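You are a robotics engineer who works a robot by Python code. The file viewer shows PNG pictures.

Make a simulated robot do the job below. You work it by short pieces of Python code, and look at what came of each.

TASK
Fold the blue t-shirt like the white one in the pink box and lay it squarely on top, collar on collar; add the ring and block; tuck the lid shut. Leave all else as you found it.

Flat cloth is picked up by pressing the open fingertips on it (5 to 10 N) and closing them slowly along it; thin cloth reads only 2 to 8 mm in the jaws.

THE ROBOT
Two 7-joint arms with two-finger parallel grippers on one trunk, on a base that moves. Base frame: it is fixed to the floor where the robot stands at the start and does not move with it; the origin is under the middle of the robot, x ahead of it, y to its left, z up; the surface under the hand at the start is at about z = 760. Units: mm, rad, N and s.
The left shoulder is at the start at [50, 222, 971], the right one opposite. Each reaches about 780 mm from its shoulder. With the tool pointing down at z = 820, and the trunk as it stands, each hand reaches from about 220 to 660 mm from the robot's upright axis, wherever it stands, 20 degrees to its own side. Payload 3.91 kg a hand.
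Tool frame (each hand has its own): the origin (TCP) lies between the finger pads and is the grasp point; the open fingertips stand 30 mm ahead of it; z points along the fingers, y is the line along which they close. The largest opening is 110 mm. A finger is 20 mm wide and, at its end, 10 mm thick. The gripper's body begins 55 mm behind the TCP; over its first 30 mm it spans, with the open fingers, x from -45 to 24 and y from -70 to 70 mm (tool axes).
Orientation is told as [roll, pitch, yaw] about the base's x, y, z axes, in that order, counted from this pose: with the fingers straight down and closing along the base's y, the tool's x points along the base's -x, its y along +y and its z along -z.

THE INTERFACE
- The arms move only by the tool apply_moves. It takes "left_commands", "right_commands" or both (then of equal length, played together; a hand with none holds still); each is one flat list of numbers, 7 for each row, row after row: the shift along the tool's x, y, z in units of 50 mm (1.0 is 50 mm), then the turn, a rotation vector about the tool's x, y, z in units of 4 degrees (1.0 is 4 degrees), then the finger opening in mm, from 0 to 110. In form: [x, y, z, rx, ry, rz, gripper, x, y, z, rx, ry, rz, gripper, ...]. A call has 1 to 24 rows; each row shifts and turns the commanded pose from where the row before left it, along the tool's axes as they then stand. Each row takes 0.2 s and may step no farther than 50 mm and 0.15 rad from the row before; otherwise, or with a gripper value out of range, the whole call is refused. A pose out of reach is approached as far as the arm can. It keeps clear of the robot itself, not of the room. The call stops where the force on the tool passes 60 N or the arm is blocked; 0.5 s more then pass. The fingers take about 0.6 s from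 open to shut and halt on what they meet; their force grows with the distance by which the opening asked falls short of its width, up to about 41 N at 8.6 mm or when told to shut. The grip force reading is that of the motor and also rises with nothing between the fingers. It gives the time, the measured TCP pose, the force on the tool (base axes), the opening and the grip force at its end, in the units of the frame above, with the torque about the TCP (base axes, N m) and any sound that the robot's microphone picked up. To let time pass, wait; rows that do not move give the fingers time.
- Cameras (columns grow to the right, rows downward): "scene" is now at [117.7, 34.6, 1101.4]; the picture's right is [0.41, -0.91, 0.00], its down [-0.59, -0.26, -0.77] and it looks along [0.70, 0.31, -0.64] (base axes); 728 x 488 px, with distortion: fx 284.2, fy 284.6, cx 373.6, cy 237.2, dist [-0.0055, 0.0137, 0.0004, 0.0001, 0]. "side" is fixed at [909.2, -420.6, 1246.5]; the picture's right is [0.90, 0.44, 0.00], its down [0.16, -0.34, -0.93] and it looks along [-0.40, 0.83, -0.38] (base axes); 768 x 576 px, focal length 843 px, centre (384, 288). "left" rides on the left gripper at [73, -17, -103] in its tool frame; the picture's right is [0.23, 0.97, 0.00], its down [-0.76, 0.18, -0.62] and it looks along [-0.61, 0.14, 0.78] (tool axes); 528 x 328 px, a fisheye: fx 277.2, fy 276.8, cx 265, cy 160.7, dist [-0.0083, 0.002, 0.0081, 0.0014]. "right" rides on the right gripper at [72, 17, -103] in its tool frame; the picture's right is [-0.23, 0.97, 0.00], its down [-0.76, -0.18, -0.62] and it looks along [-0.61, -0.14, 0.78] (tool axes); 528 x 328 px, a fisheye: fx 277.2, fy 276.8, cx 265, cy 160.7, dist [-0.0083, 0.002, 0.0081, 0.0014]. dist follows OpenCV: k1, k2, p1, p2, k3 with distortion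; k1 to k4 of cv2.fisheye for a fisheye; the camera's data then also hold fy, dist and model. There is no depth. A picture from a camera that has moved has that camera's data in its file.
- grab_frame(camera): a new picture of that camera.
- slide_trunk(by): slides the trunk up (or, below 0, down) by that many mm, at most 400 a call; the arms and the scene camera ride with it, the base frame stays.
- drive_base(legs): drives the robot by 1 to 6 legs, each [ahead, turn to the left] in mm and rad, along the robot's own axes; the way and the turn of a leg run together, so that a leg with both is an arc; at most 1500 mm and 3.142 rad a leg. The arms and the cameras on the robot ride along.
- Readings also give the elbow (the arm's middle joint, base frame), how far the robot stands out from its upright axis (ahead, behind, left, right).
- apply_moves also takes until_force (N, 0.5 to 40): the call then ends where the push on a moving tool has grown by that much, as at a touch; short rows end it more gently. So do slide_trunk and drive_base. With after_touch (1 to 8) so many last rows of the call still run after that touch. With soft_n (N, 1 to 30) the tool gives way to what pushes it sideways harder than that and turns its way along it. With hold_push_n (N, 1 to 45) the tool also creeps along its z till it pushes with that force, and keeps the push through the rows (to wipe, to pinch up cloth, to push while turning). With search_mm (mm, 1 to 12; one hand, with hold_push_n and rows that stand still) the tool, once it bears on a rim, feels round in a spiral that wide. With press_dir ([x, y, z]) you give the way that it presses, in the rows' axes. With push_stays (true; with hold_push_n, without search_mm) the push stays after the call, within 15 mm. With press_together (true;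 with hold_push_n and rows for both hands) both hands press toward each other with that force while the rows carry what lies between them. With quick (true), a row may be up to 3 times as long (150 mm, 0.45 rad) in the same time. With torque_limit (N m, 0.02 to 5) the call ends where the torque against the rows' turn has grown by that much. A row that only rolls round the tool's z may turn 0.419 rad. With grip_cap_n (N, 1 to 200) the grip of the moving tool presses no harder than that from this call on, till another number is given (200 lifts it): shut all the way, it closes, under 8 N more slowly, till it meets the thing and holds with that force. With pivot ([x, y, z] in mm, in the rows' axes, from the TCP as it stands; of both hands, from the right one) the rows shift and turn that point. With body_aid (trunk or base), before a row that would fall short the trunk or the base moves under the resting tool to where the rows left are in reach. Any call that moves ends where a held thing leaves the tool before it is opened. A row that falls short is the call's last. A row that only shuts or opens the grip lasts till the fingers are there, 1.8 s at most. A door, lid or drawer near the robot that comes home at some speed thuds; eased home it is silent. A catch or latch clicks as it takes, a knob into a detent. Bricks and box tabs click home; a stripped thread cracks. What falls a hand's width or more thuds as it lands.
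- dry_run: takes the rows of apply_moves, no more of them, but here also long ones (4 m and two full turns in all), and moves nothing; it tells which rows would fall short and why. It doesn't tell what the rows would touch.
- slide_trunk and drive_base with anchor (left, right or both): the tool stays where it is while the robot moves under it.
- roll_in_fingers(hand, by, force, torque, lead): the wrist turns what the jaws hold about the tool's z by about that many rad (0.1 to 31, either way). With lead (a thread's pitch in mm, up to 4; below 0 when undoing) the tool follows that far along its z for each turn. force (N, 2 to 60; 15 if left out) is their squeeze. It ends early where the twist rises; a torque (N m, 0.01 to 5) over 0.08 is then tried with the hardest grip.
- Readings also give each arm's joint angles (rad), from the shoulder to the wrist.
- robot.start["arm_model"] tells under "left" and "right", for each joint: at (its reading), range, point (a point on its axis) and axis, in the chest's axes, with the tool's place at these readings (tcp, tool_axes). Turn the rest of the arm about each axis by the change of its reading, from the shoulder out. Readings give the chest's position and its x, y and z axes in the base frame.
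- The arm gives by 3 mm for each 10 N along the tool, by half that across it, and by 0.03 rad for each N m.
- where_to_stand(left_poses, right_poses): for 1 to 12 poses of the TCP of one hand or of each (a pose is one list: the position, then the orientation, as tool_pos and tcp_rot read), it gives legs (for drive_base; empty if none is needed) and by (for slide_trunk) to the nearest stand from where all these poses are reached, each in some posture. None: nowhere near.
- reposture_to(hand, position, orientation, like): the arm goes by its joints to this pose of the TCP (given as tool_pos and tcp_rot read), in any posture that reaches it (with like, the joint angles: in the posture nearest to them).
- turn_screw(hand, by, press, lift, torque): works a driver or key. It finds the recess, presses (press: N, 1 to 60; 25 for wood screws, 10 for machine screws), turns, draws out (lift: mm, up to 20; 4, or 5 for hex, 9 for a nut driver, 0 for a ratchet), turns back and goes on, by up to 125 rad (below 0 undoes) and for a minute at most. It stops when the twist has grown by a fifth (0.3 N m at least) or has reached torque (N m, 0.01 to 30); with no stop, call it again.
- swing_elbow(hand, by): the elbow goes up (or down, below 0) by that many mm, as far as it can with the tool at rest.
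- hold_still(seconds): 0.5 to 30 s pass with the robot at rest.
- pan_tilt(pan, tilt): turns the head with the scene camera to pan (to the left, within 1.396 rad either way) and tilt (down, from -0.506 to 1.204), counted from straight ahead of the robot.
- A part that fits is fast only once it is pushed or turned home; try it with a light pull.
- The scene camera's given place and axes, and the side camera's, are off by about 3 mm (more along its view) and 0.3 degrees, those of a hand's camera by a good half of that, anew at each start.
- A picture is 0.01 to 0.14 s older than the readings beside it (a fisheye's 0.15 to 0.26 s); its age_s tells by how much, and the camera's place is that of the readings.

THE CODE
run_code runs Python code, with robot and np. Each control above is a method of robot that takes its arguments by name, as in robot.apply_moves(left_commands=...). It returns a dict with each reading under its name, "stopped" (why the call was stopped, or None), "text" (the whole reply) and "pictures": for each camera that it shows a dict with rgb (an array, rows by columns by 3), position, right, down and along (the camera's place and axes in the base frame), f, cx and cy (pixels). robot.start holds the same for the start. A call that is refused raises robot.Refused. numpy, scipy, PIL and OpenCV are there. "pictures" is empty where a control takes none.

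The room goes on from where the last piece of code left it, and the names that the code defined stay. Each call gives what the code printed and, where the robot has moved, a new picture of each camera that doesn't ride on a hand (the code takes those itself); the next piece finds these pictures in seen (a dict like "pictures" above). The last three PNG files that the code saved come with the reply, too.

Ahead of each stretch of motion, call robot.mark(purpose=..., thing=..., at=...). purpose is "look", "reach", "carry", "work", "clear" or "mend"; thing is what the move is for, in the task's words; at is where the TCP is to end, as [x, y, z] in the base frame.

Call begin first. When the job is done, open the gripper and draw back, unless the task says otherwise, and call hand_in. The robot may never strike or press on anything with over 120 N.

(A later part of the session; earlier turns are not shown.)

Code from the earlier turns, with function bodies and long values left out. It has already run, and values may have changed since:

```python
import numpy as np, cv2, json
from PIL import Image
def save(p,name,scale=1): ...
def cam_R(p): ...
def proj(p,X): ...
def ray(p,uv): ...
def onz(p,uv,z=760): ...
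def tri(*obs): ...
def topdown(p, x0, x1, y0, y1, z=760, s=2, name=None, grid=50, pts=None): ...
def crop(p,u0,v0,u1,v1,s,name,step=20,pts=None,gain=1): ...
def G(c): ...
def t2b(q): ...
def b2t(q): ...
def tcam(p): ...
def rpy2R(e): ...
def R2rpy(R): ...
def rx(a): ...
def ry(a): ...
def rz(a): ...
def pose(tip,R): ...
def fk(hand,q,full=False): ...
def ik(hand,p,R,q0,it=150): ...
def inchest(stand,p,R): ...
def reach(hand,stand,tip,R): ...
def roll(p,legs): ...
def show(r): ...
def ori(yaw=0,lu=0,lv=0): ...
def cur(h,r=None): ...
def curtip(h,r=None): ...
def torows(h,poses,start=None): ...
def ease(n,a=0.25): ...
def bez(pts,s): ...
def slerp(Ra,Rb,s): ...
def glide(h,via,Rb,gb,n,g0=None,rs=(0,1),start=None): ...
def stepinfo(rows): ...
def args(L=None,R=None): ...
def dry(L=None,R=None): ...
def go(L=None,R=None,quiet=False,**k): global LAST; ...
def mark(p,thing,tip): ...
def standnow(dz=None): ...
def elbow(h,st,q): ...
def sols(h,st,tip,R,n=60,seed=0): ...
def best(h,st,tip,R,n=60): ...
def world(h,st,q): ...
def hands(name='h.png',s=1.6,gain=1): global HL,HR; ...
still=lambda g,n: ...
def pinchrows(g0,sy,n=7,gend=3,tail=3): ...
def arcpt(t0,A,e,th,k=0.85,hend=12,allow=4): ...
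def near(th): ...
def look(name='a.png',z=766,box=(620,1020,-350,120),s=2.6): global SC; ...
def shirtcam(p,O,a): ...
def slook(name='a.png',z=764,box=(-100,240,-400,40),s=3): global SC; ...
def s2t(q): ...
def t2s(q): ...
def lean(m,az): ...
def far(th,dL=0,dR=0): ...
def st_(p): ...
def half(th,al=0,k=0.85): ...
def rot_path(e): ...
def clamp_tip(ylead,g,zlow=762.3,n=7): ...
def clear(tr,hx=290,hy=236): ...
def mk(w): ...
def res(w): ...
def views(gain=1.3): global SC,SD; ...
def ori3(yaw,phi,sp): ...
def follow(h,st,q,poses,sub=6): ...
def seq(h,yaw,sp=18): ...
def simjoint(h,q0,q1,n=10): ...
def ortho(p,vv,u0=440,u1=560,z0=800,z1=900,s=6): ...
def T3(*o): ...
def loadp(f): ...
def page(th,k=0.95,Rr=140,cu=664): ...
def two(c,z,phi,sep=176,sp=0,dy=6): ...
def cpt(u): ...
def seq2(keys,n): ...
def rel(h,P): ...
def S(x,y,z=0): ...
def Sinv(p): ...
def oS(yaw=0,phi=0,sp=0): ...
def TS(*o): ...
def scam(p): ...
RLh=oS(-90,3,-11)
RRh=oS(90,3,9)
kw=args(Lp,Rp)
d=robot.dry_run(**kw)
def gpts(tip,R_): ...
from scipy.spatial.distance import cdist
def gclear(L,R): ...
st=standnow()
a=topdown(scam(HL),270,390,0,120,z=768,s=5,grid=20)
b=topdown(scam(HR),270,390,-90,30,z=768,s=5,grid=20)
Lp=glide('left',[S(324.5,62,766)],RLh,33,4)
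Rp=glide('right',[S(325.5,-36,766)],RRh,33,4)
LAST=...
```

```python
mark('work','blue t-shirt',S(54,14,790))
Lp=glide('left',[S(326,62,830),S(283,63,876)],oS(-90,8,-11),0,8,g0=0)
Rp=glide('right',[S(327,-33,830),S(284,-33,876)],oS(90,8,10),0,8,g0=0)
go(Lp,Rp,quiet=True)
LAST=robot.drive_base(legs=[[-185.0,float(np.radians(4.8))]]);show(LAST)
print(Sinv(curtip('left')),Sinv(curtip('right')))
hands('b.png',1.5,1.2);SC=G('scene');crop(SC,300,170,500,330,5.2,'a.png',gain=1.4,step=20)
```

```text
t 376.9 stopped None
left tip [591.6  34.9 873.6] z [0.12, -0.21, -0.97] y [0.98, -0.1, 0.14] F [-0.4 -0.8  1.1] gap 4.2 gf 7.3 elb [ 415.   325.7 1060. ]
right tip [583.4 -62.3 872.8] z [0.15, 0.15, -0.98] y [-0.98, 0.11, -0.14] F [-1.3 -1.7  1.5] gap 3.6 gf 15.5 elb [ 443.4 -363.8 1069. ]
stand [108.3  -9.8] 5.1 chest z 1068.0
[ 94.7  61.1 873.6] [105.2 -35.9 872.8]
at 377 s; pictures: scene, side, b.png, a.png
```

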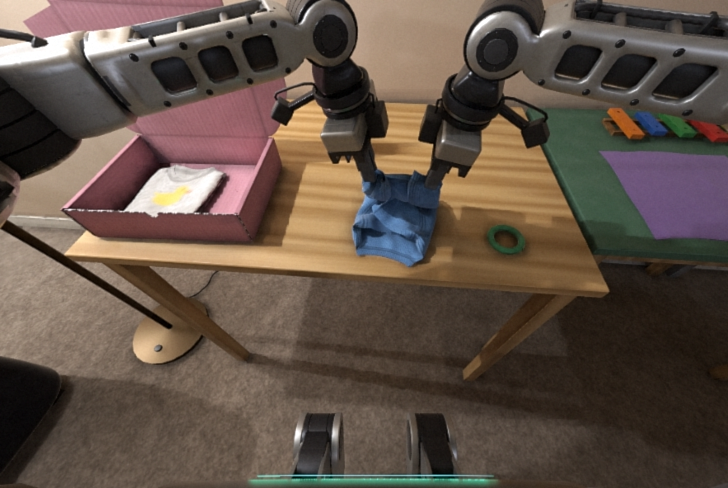

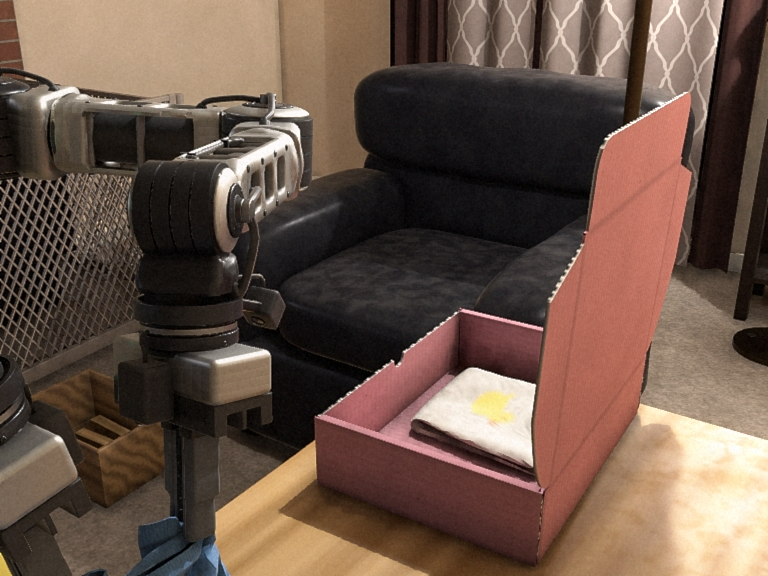

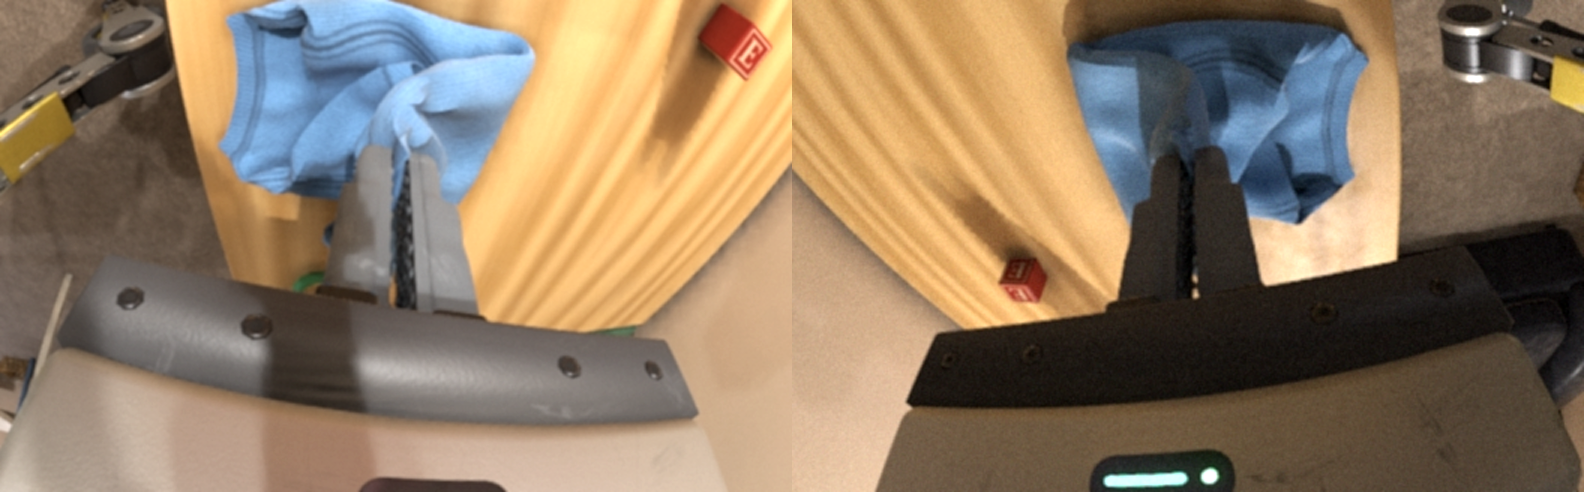

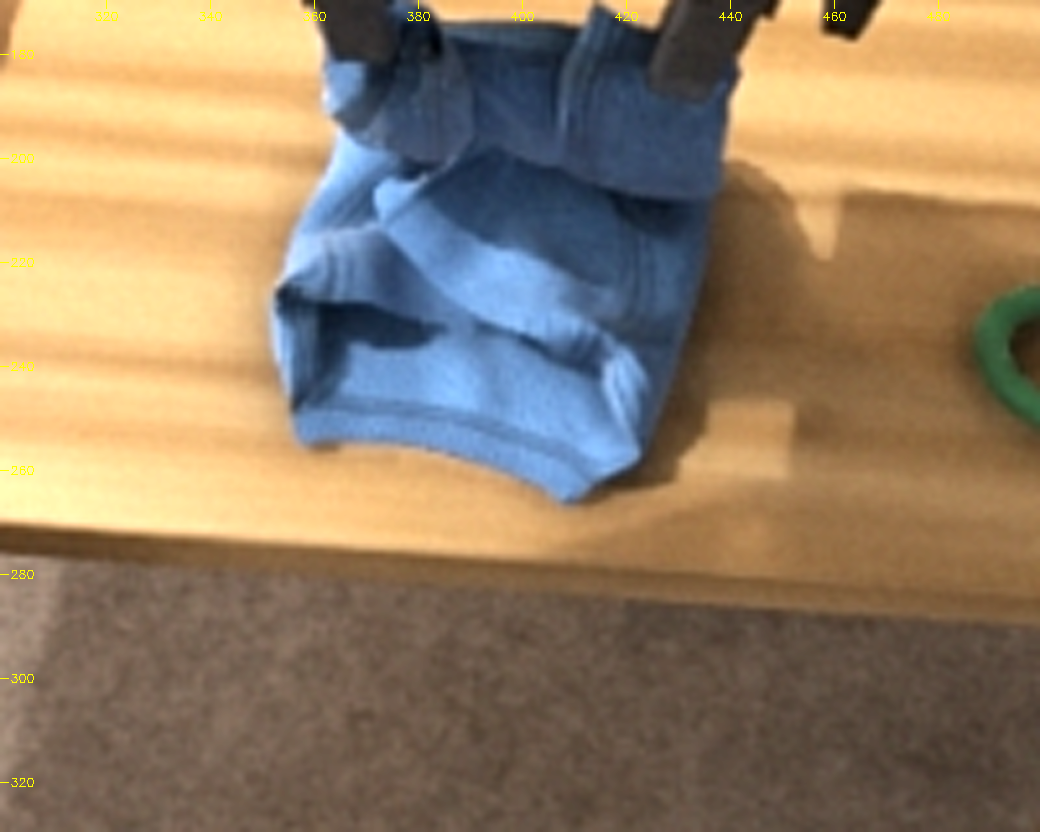

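```python
print('neck',[Sinv(p) for p in onz(tcam(SC),[(358,255),(408,266)],765)])
print('neck HL',[Sinv(p) for p in onz(tcam(HL),[(151,11),(146,97)],765)],'HR',[Sinv(p) for p in onz(tcam(HR),[(385,39),(374,120)],765)])
print('fold corners',[Sinv(p) for p in onz(tcam(HL),[(356,34)],768)],[Sinv(p) for p in onz(tcam(HR),[(185,32)],768)])
print('edge',np.round(onz(tcam(SC),[(300,271),(490,283)],761)))
```

```text
neck [array([ 11.4,  61. , 765. ]), array([ 13. , -29.4, 765. ])]
neck HL [array([  6.9,  65.6, 765. ]), array([  8.3, -27.4, 765. ])] HR [array([ 10.8, -29.8, 765. ]), array([ 11.5,  65.8, 765. ])]
fold corners [array([183.1,  90.8, 768. ])] [array([185.2, -51.9, 768. ])]
edge [[ 471.  147.  761.]
 [ 475. -176.  761.]]
at 377 s; pictures: none, as the robot has not moved
```

```python
La=glide('left',[S(62,64,845),S(48,64,790)],oS(-90,38,-11),0,8,g0=0)
Ra=glide('right',[S(64,-32,845),S(48,-32,790)],oS(90,38,10),0,8,g0=0)
d=robot.dry_run(**args(La,Ra));print(d['text'])
if 'every row' in d['text']: go(La,Ra)
hands('b.png',1.5,1.2);SC=G('scene');crop(SC,330,170,470,290,7,'a.png',gain=1.4,step=20)
```

```text
every row is in reach
t 379.1 stopped None
left tip [546.   46.8 790.1] z [0.56, -0.31, -0.77] y [0.77, -0.15, 0.62] F [-0.8 -0.5  1.1] gap 4.2 gf 7.0 elb [363.1 394.7 994. ]
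right tip [527.1 -47.4 790.3] z [0.63, 0.06, -0.78] y [-0.77, 0.15, -0.61] F [-1.7  0.   1.2] gap 3.4 gf 16.0 elb [ 448.5 -337.7 1015. ]
stand [105.4 -10.7] 4.88 chest z 1067.9
at 380 s; pictures: scene, side, b.png, a.png
```

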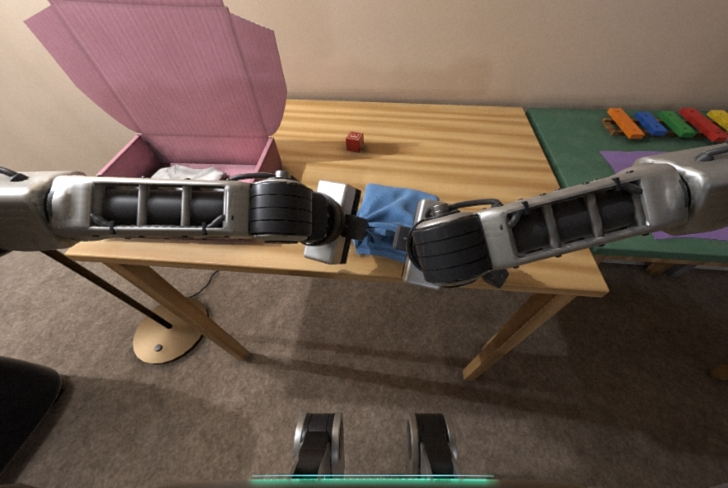

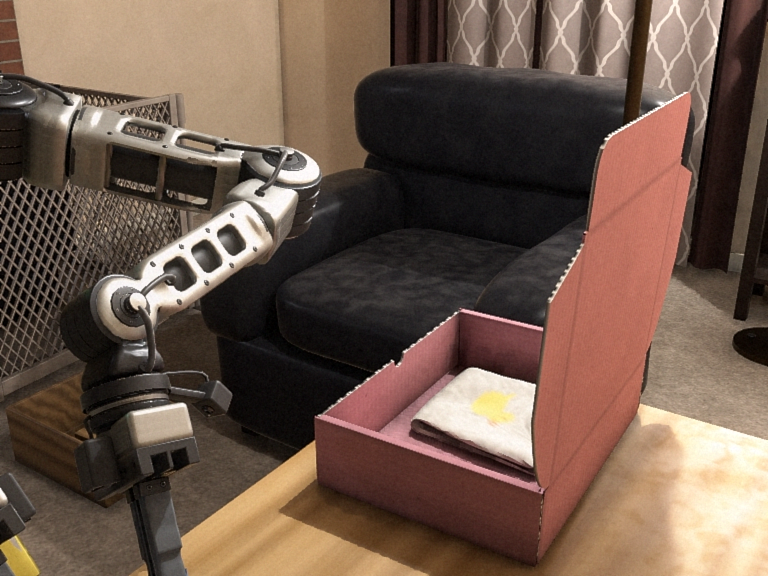

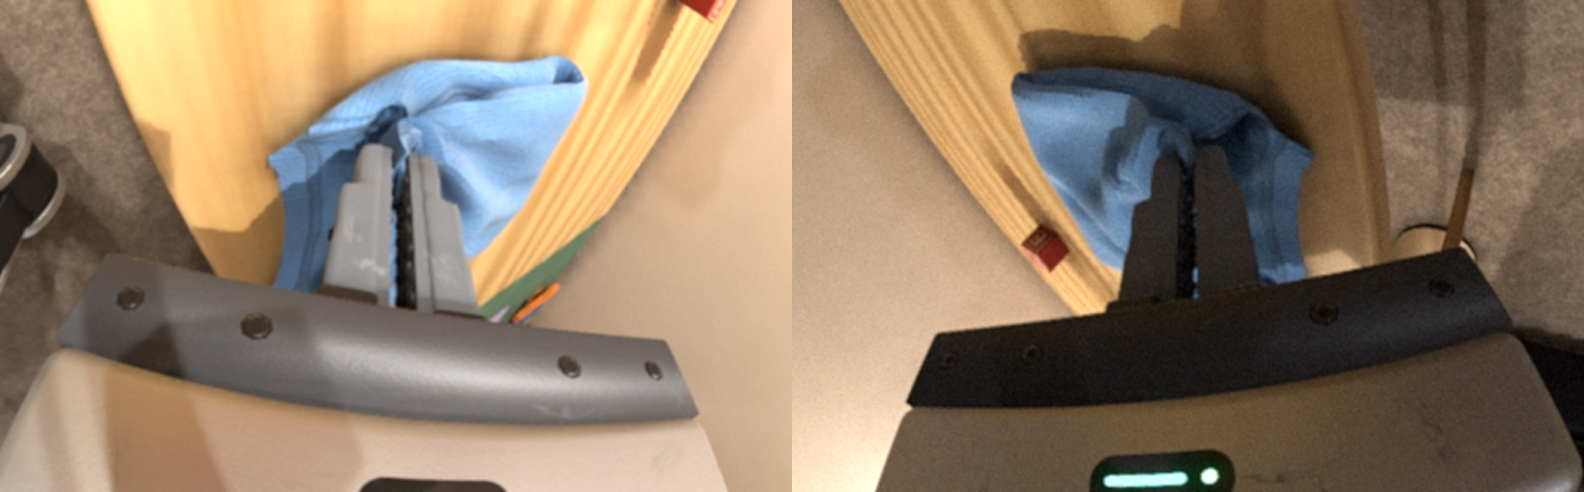

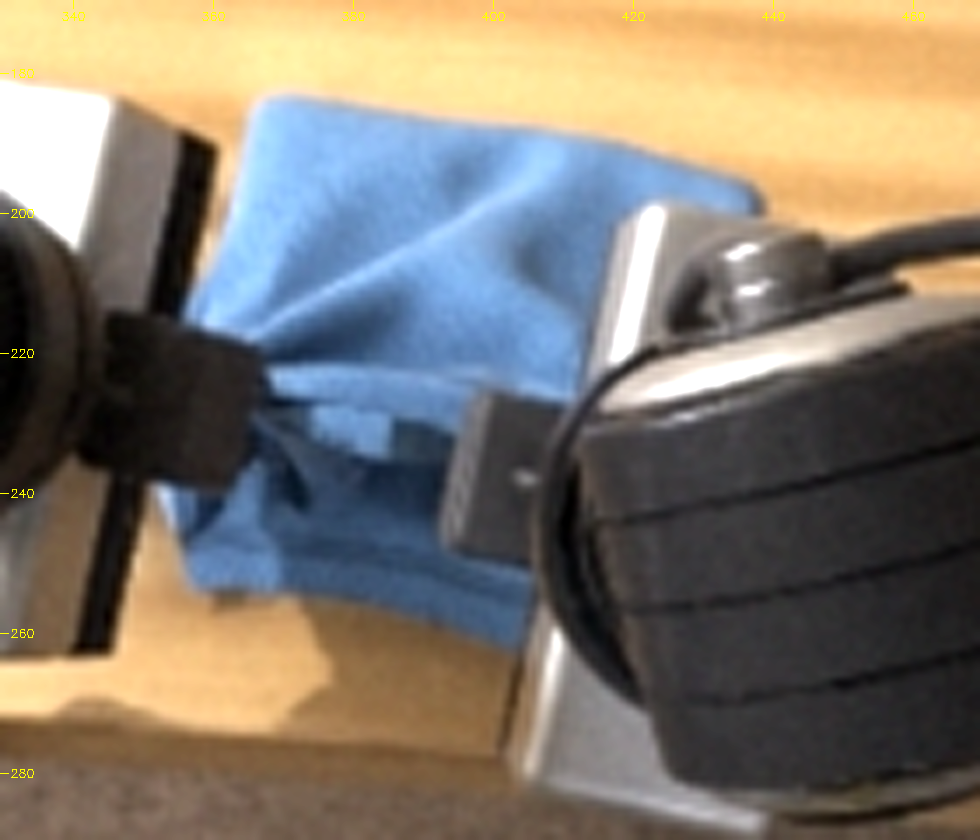

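```python
SC=G('scene'); SD=G('side')
from PIL import Image
Image.fromarray(SC['rgb']).resize((1456,976),Image.LANCZOS).save('sc.png')
Image.fromarray(SD['rgb']).resize((1536,1152),Image.LANCZOS).save('sd.png')
hands('h.png',2,1.0)
show(LAST)
```

```text
t 379.1 stopped None
left tip [546.   46.8 790.1] z [0.56, -0.31, -0.77] y [0.77, -0.15, 0.62] F [-0.8 -0.5  1.1] gap 4.2 gf 7.0 elb [363.1 394.7 994. ]
right tip [527.1 -47.4 790.3] z [0.63, 0.06, -0.78] y [-0.77, 0.15, -0.61] F [-1.7  0.   1.2] gap 3.4 gf 16.0 elb [ 448.5 -337.7 1015. ]
stand [105.4 -10.7] 4.88 chest z 1067.9
at 380 s; pictures: sc.png, sd.png
```

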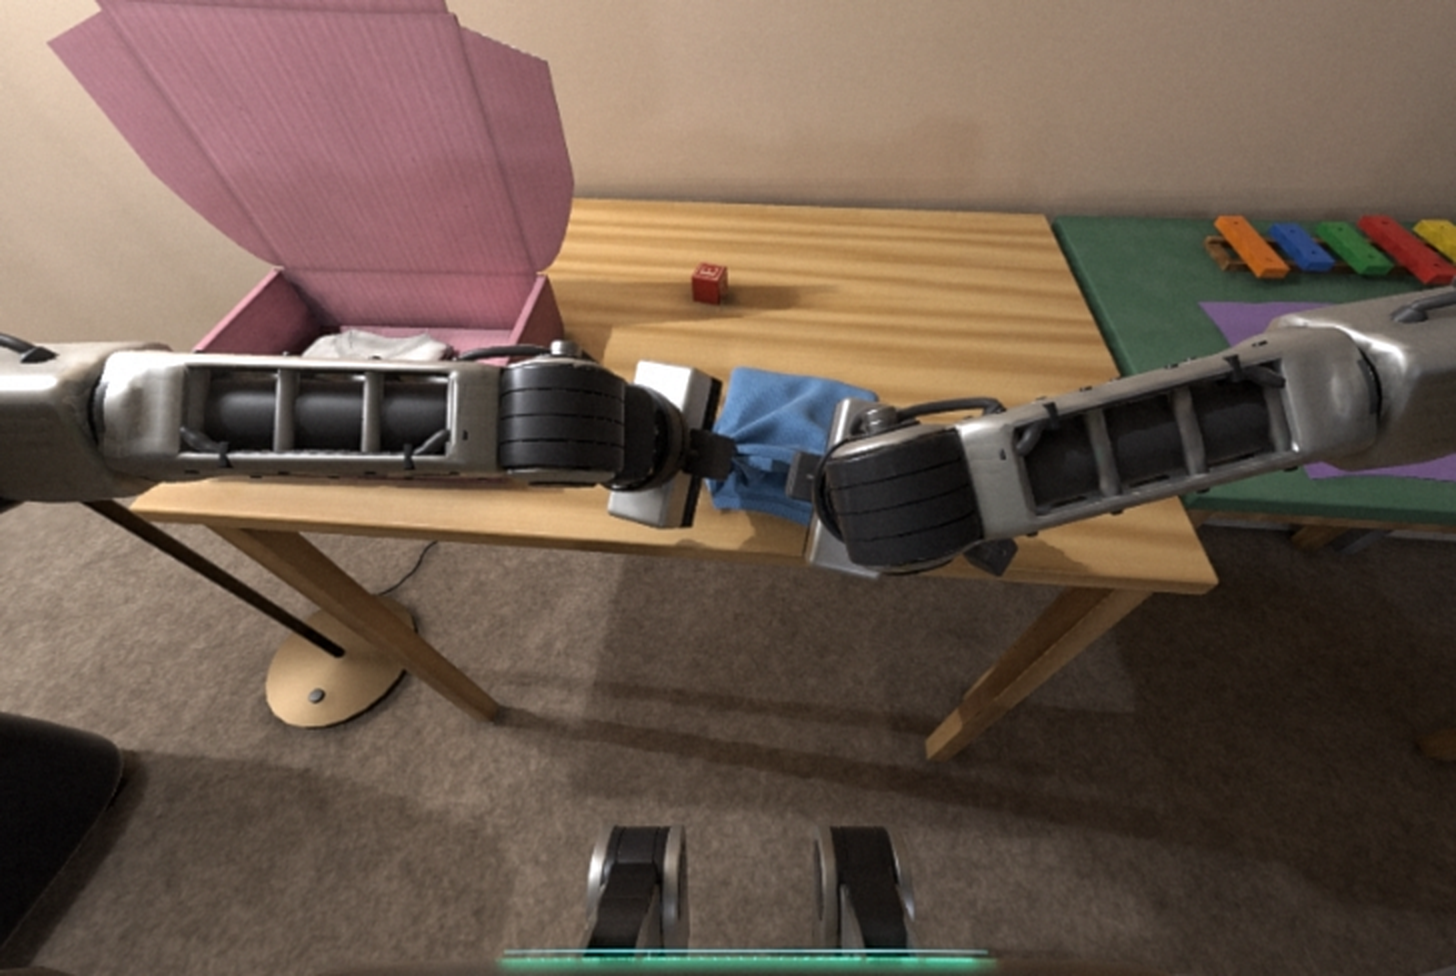

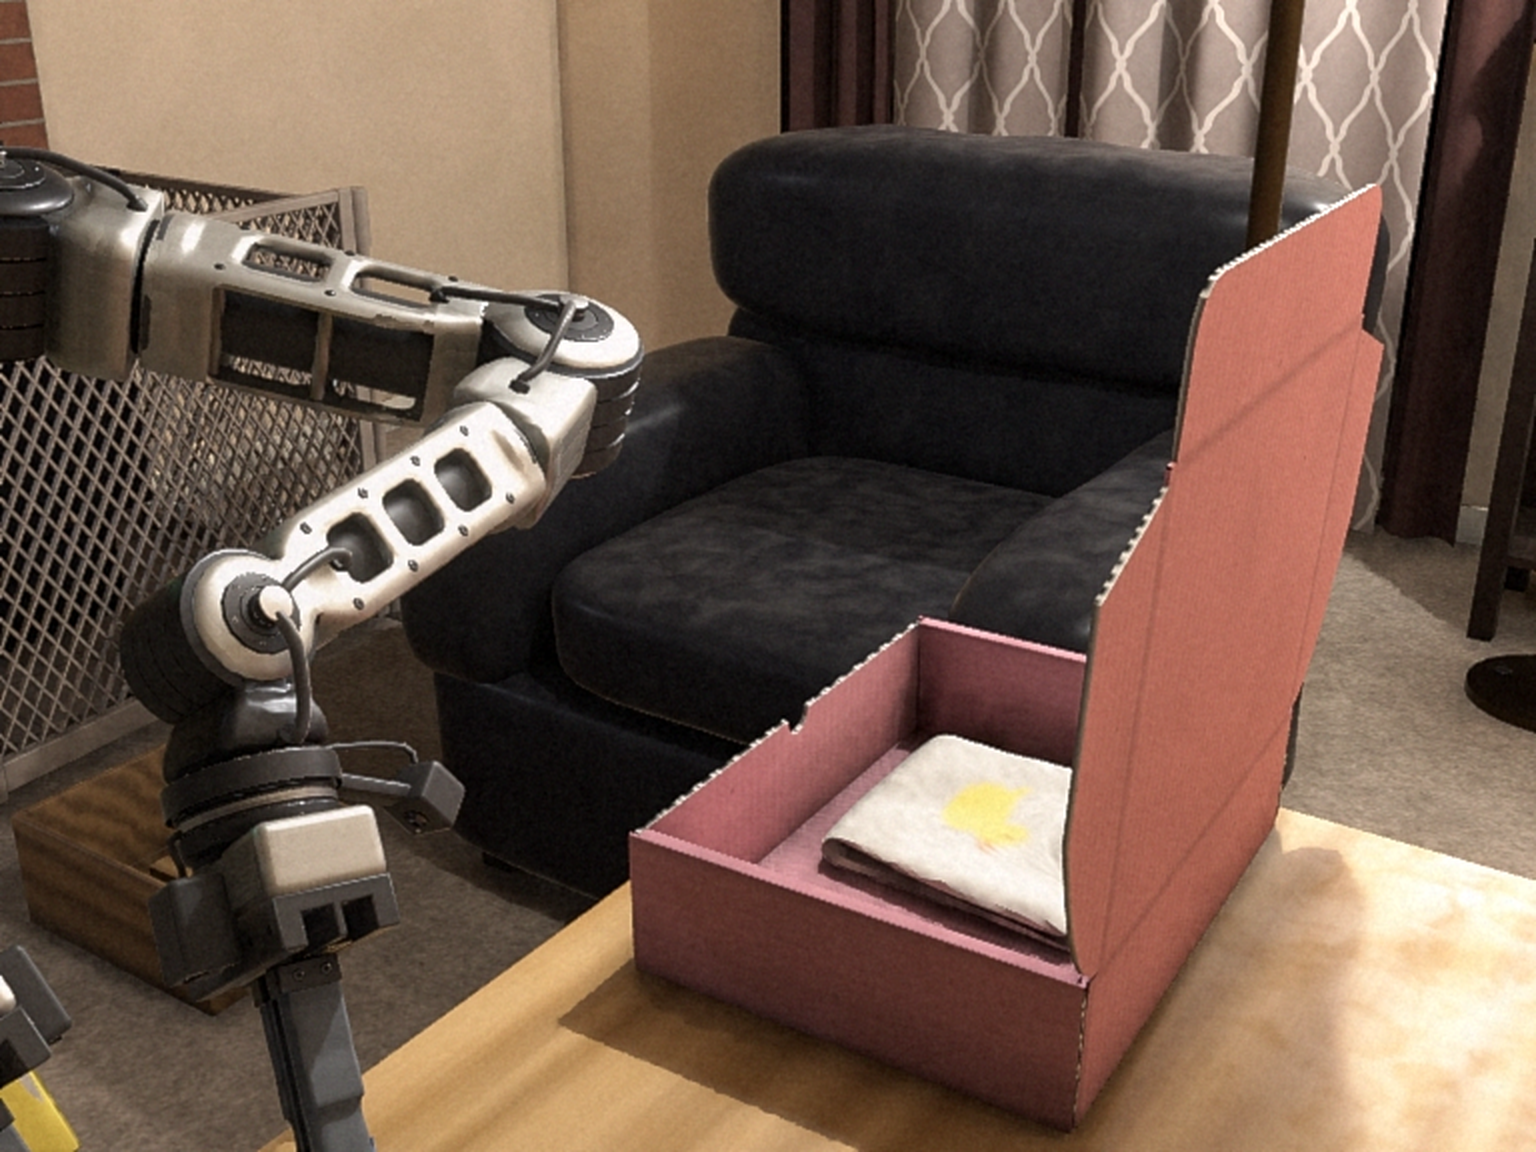

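```python
hands('h2.png',1.9,1.1)
crop(SC,320,160,470,290,7,'c.png',gain=1.1)
print(robot.start.keys())
```

```text
dict_keys(['stopped', 'text', 'time_s', 'left_tool_pos', 'left_tcp_rot', 'left_wrist_force', 'left_wrist_torque', 'left_finger_gap', 'left_grasp_force', 'left_joint angles', 'left_elbow', 'right_tool_pos', 'right_tcp_rot', 'right_wrist_force', 'right_wrist_torque', 'right_finger_gap', 'right_grasp_force', 'right_joint angles', 'right_elbow', 'trunk travel left (down, up)', 'robot x, y, heading', 'stands out', 'chest position', 'chest axes', 'head pan, tilt', 'pictures', 'arm_model'])
at 380 s; pictures: c.png
```

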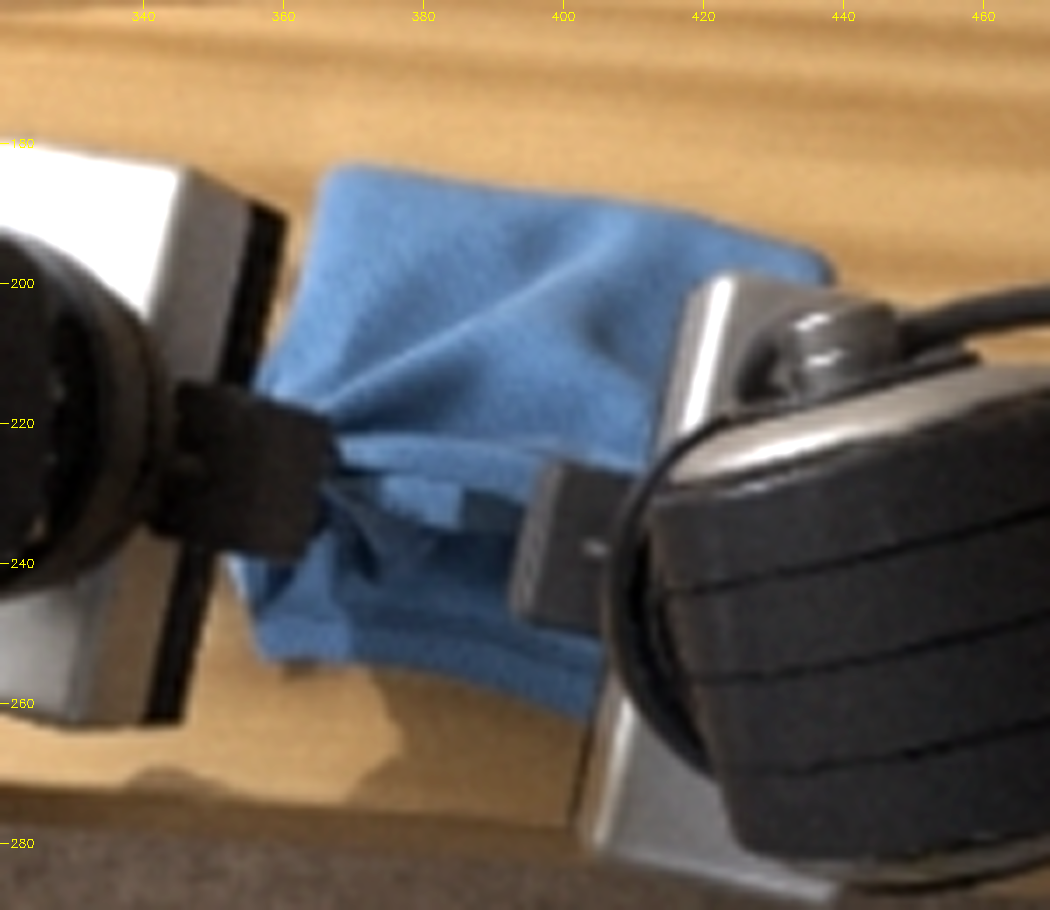

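View h2.png

```text
The path h2.png is not an absolute path, it should start with `/`. Maybe you meant /h2.png?
```

```python
import os
print(os.getcwd())
Image.fromarray(cv2.resize(HL['rgb'],None,fx=2.4,fy=2.4,interpolation=cv2.INTER_CUBIC)).save('hl.png')
Image.fromarray(cv2.resize(HR['rgb'],None,fx=2.4,fy=2.4,interpolation=cv2.INTER_CUBIC)).save('hr.png')
```

```text
/workdir/runs/start0
at 380 s; pictures: hl.png, hr.png
```

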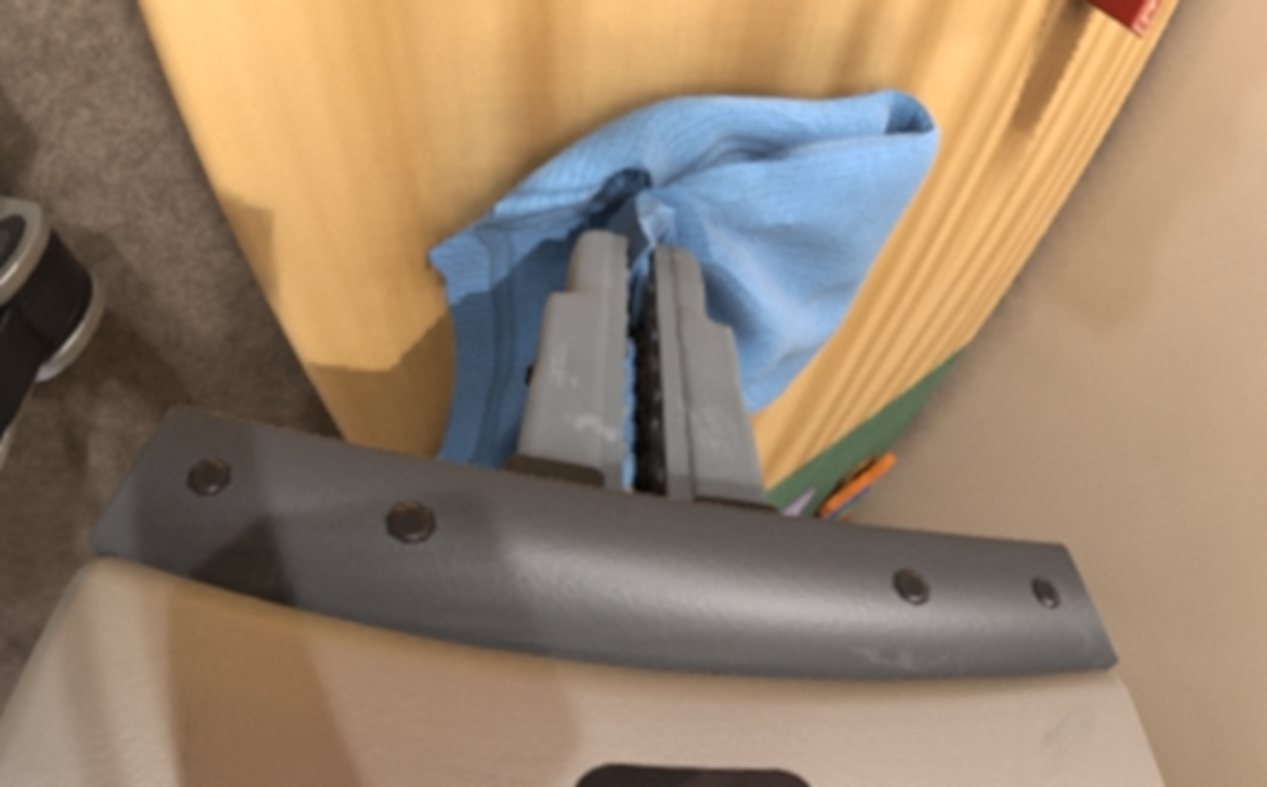

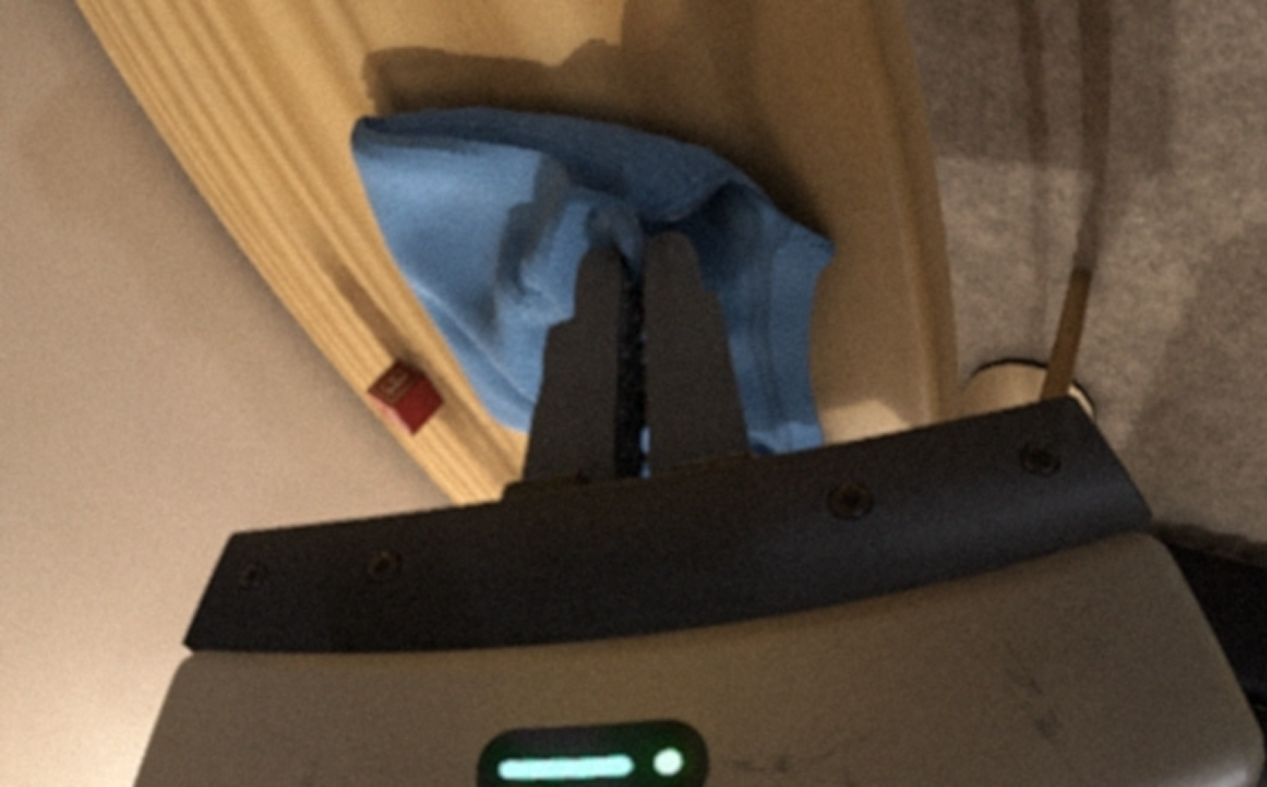

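```python
RL,RR=cur('left')[1],cur('right')[1]
path=[(46,791,10),(42,793,18),(35,794,24),(26,794,26),(16,795,26),(8,798,26),(2,806,26),(0,820,26),(0,834,26),(0,840,26)]
L=[(S(x,64+max(0,z-800)*.25,z),RL,g) for x,z,g in path]
R=[(S(x,-32-max(0,z-800)*.25,z),RR,g) for x,z,g in path]
print(gclear(L,R)); dry(L,R)
mark('clear','blue t-shirt',L[-1][0])
go(L,R)
hands('h.png',1.9,1.1)
SC=G('scene');crop(SC,320,160,470,290,7,'c.png',gain=1.1)
```

```text
[27, 27, 27, 27, 27, 27, 30, 37, 44, 47]
{'left_commands': (np.float64(14.6), np.float64(0.0)), 'right_commands': (np.float64(14.6), np.float64(0.0))}
every row is in reach
t 382.1 stopped None
left tip [501.   65.5 840. ] z [0.56, -0.31, -0.77] y [0.77, -0.15, 0.62] F [-0.6  1.6  0.3] gap 24.3 gf 0.0 elb [ 348.1  419.8 1019. ]
right tip [479.  -48.8 839.6] z [0.63, 0.06, -0.78] y [-0.77, 0.15, -0.61] F [-1.  -1.1  1.1] gap 24.5 gf 0.2 elb [ 455.8 -325.5 1031. ]
stand [105.4 -10.7] 4.88 chest z 1067.7
at 382 s; pictures: scene, side, c.png
```

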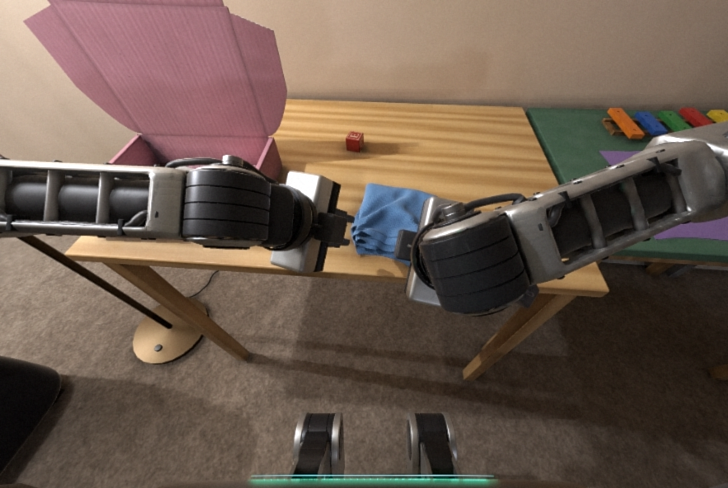

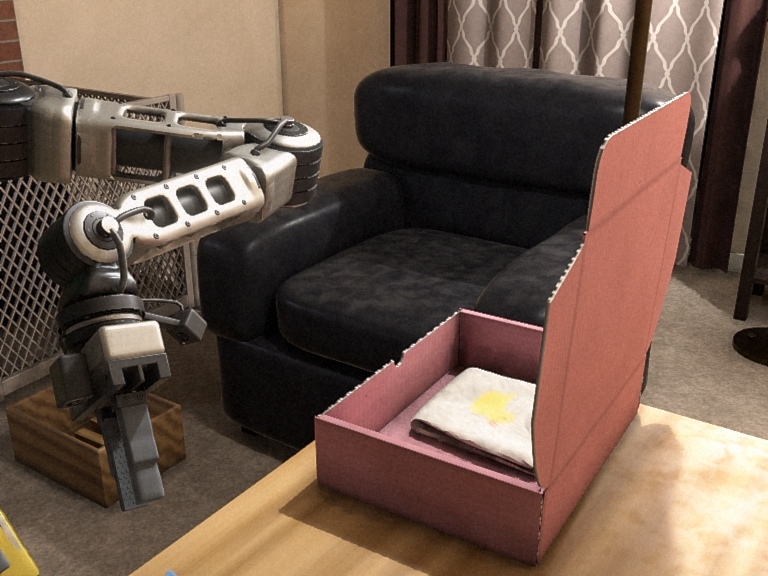

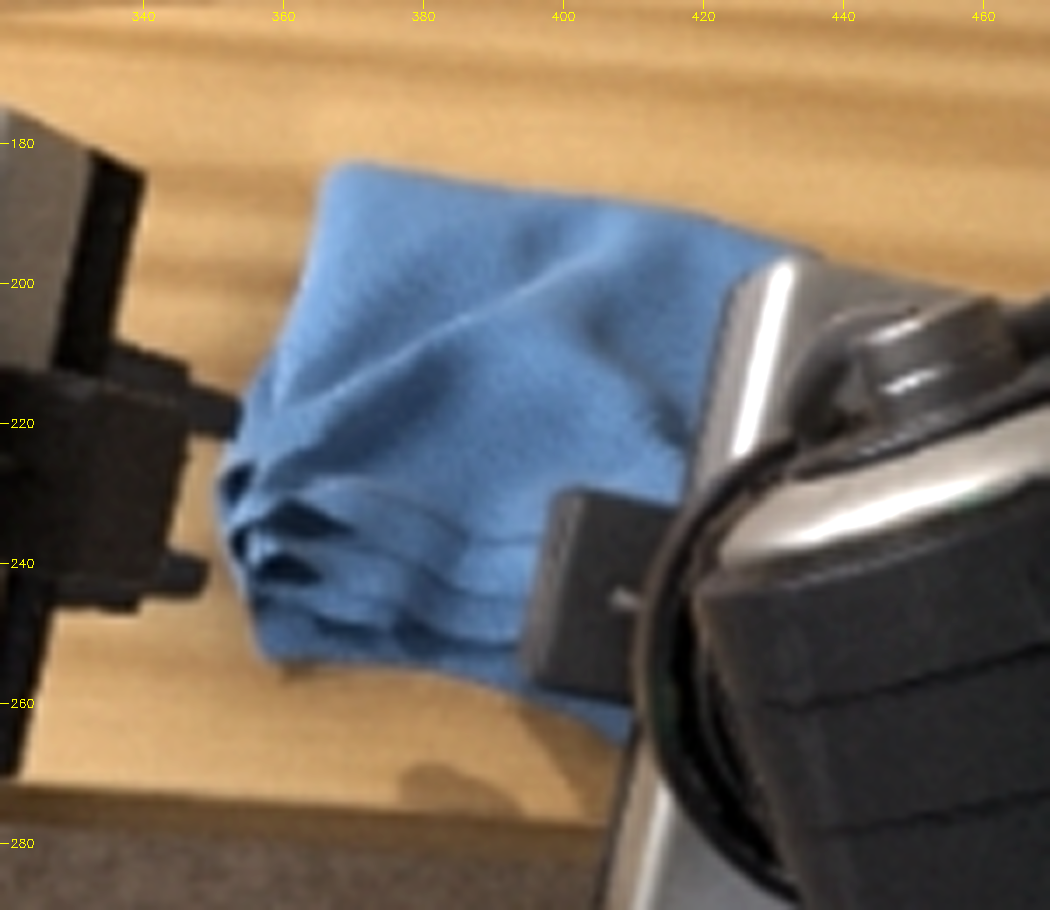

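```python
crop(HL,140,0,460,240,4,'hl.png',gain=1.0)
crop(HR,80,0,400,240,4,'hr.png',gain=1.7)
a=topdown(scam(HL),-40,220,-100,140,z=777,s=2.6,grid=20);b=topdown(scam(HR),-40,220,-100,140,z=777,s=2.6,grid=20)
Image.fromarray(np.hstack([a,np.clip(b*1.4,0,255).astype(np.uint8)])).save('td.png')
```

```text
at 382 s; pictures: hl.png, hr.png, td.png
```

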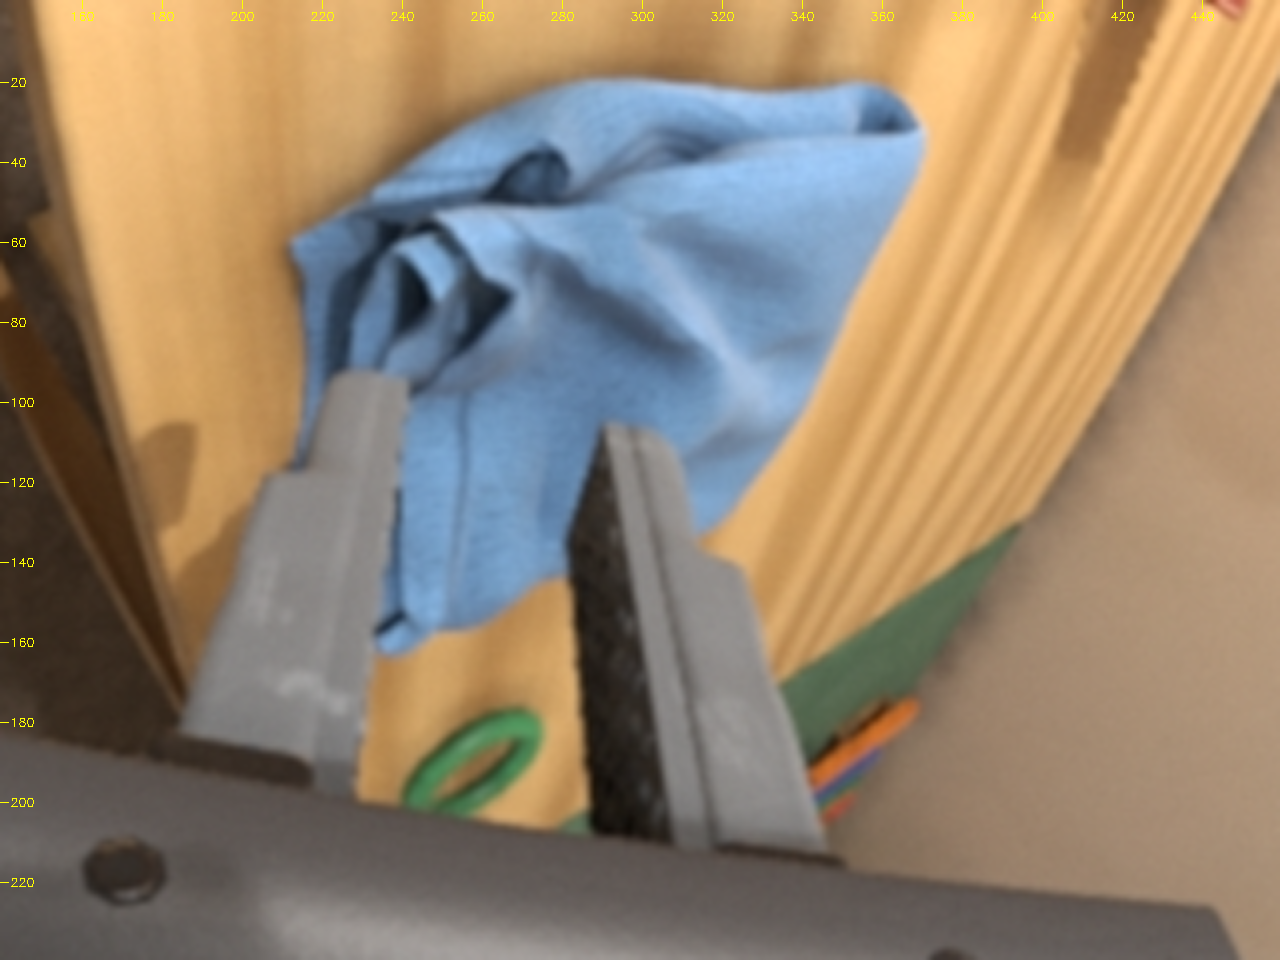

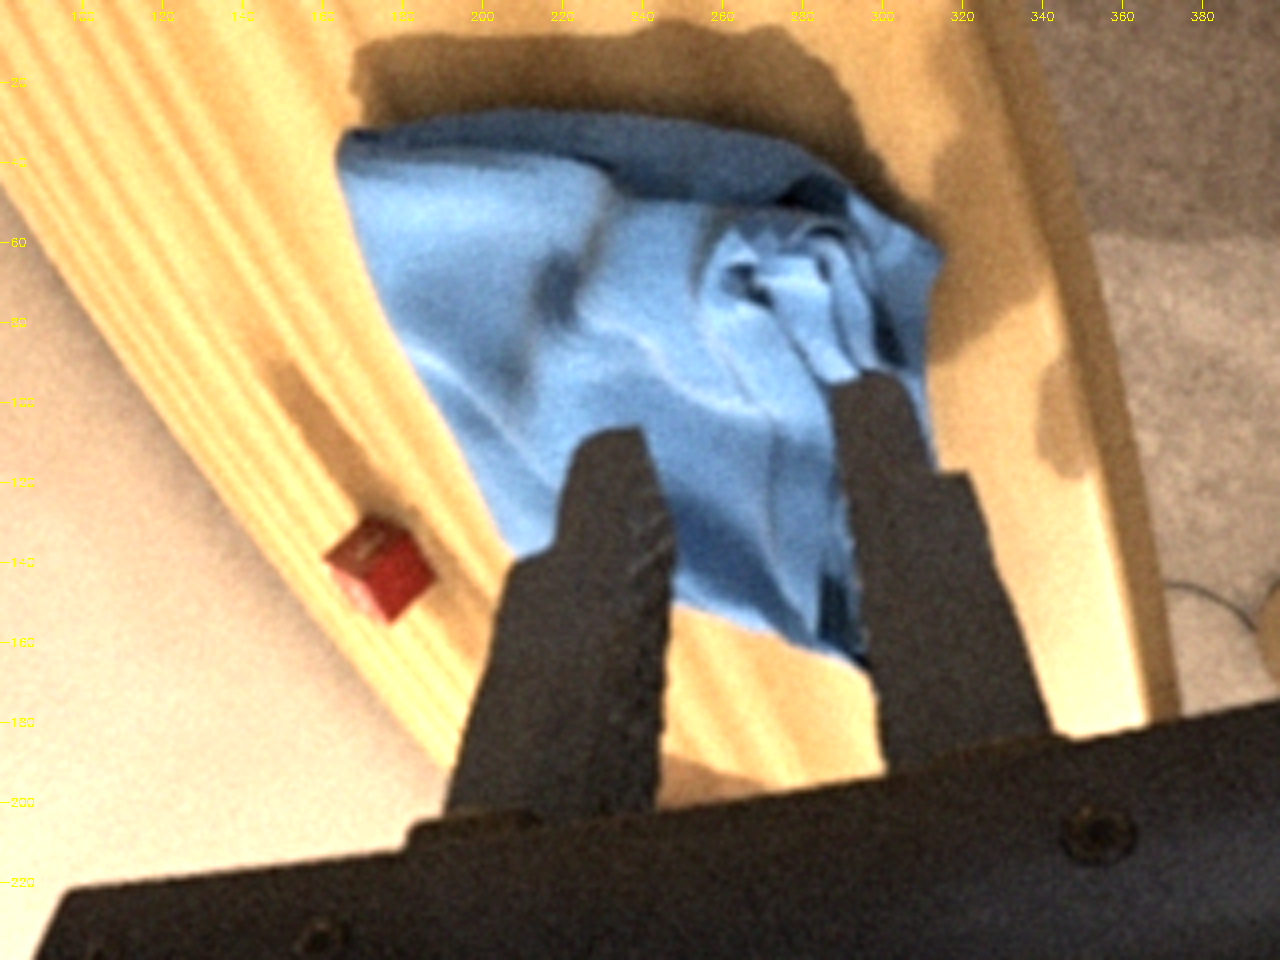

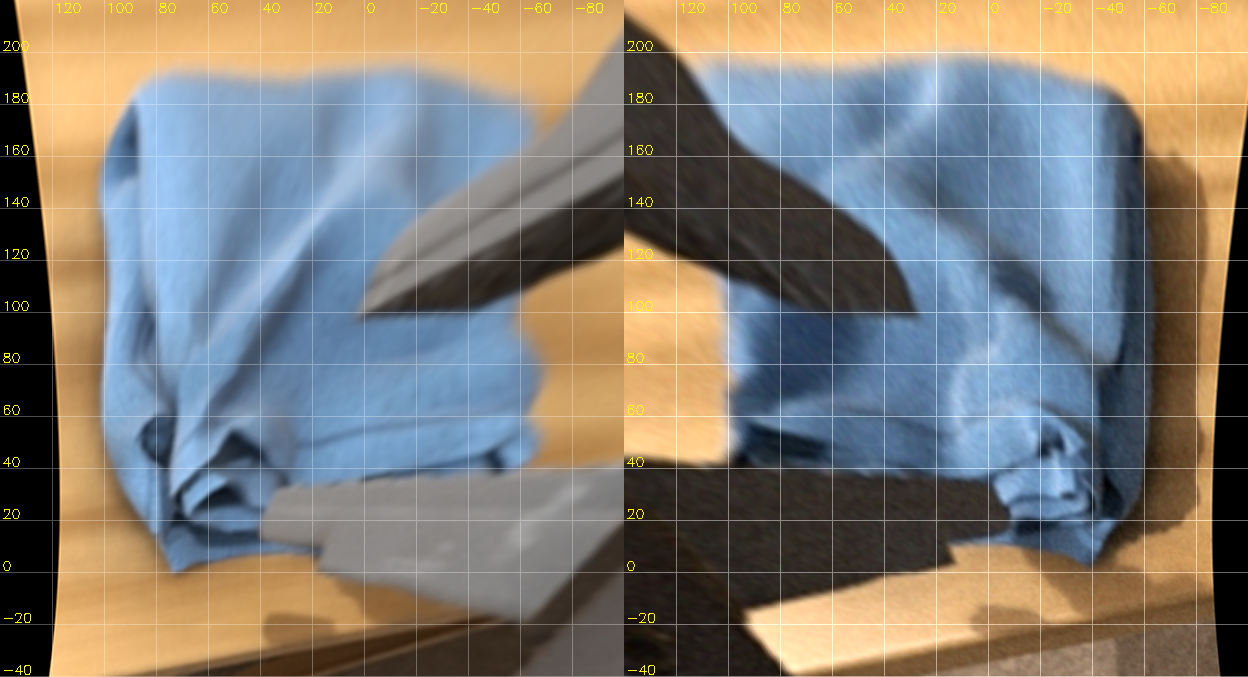

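```python
def c2p(x,y,u0,v0,s): return (u0+x/s-.5,v0+y/s-.5)
sc_=lambda x,y:(SC,c2p(x,y,320,160,7)); hl_=lambda x,y:(HL,c2p(x,y,140,0,4)); hr_=lambda x,y:(HR,c2p(x,y,80,0,4))
print('tri1 apex',TS(sc_(300,503),hl_(512,295)))
print('tri1 end',TS(sc_(352,532),hl_(452,355)))
print('tri2 apex',TS(sc_(290,556),hl_(430,290)))
print('tri2 end',TS(sc_(322,578),hl_(398,335)))
print('neckL',TS(sc_(265,657),hl_(290,240)))
print('ridge',TS(sc_(460,320),hl_(745,385),hr_(445,368)))
print('fold L',TS(sc_(340,165),hl_(922,135)))
print('hemR',TS(hl_(378,640),hr_(830,235)))
print('tri1 apex R',TS(hl_(512,295),hr_(820,580)))
crop(SD,100,500,300,576,5,'s.png')
```

```text
tri1 apex (array([ 42.9,  62. , 790.8]), [1.5, 1.5])
tri1 end (array([ 36.6,  46.8, 788.4]), [3.5, 3.5])
tri2 apex (array([ 29.7,  61.1, 784.1]), [2.3, 2.3])
tri2 end (array([ 25. ,  51.3, 783.8]), [2.7, 2.7])
neckL (array([ 11.2,  63.2, 763.4]), [3.0, 3.0])
ridge (array([135.6,  21.3, 788.9]), [22.6, 4.8, 20.5])
fold L (array([176.7,  90.6, 783.4]), [2.2, 2.2])
hemR (array([ 27.6, -41.1, 783.3]), [5.0, 5.0])
tri1 apex R (array([ 46.2,  57.3, 783.8]), [1.1, 1.1])
at 382 s; pictures: s.png
```

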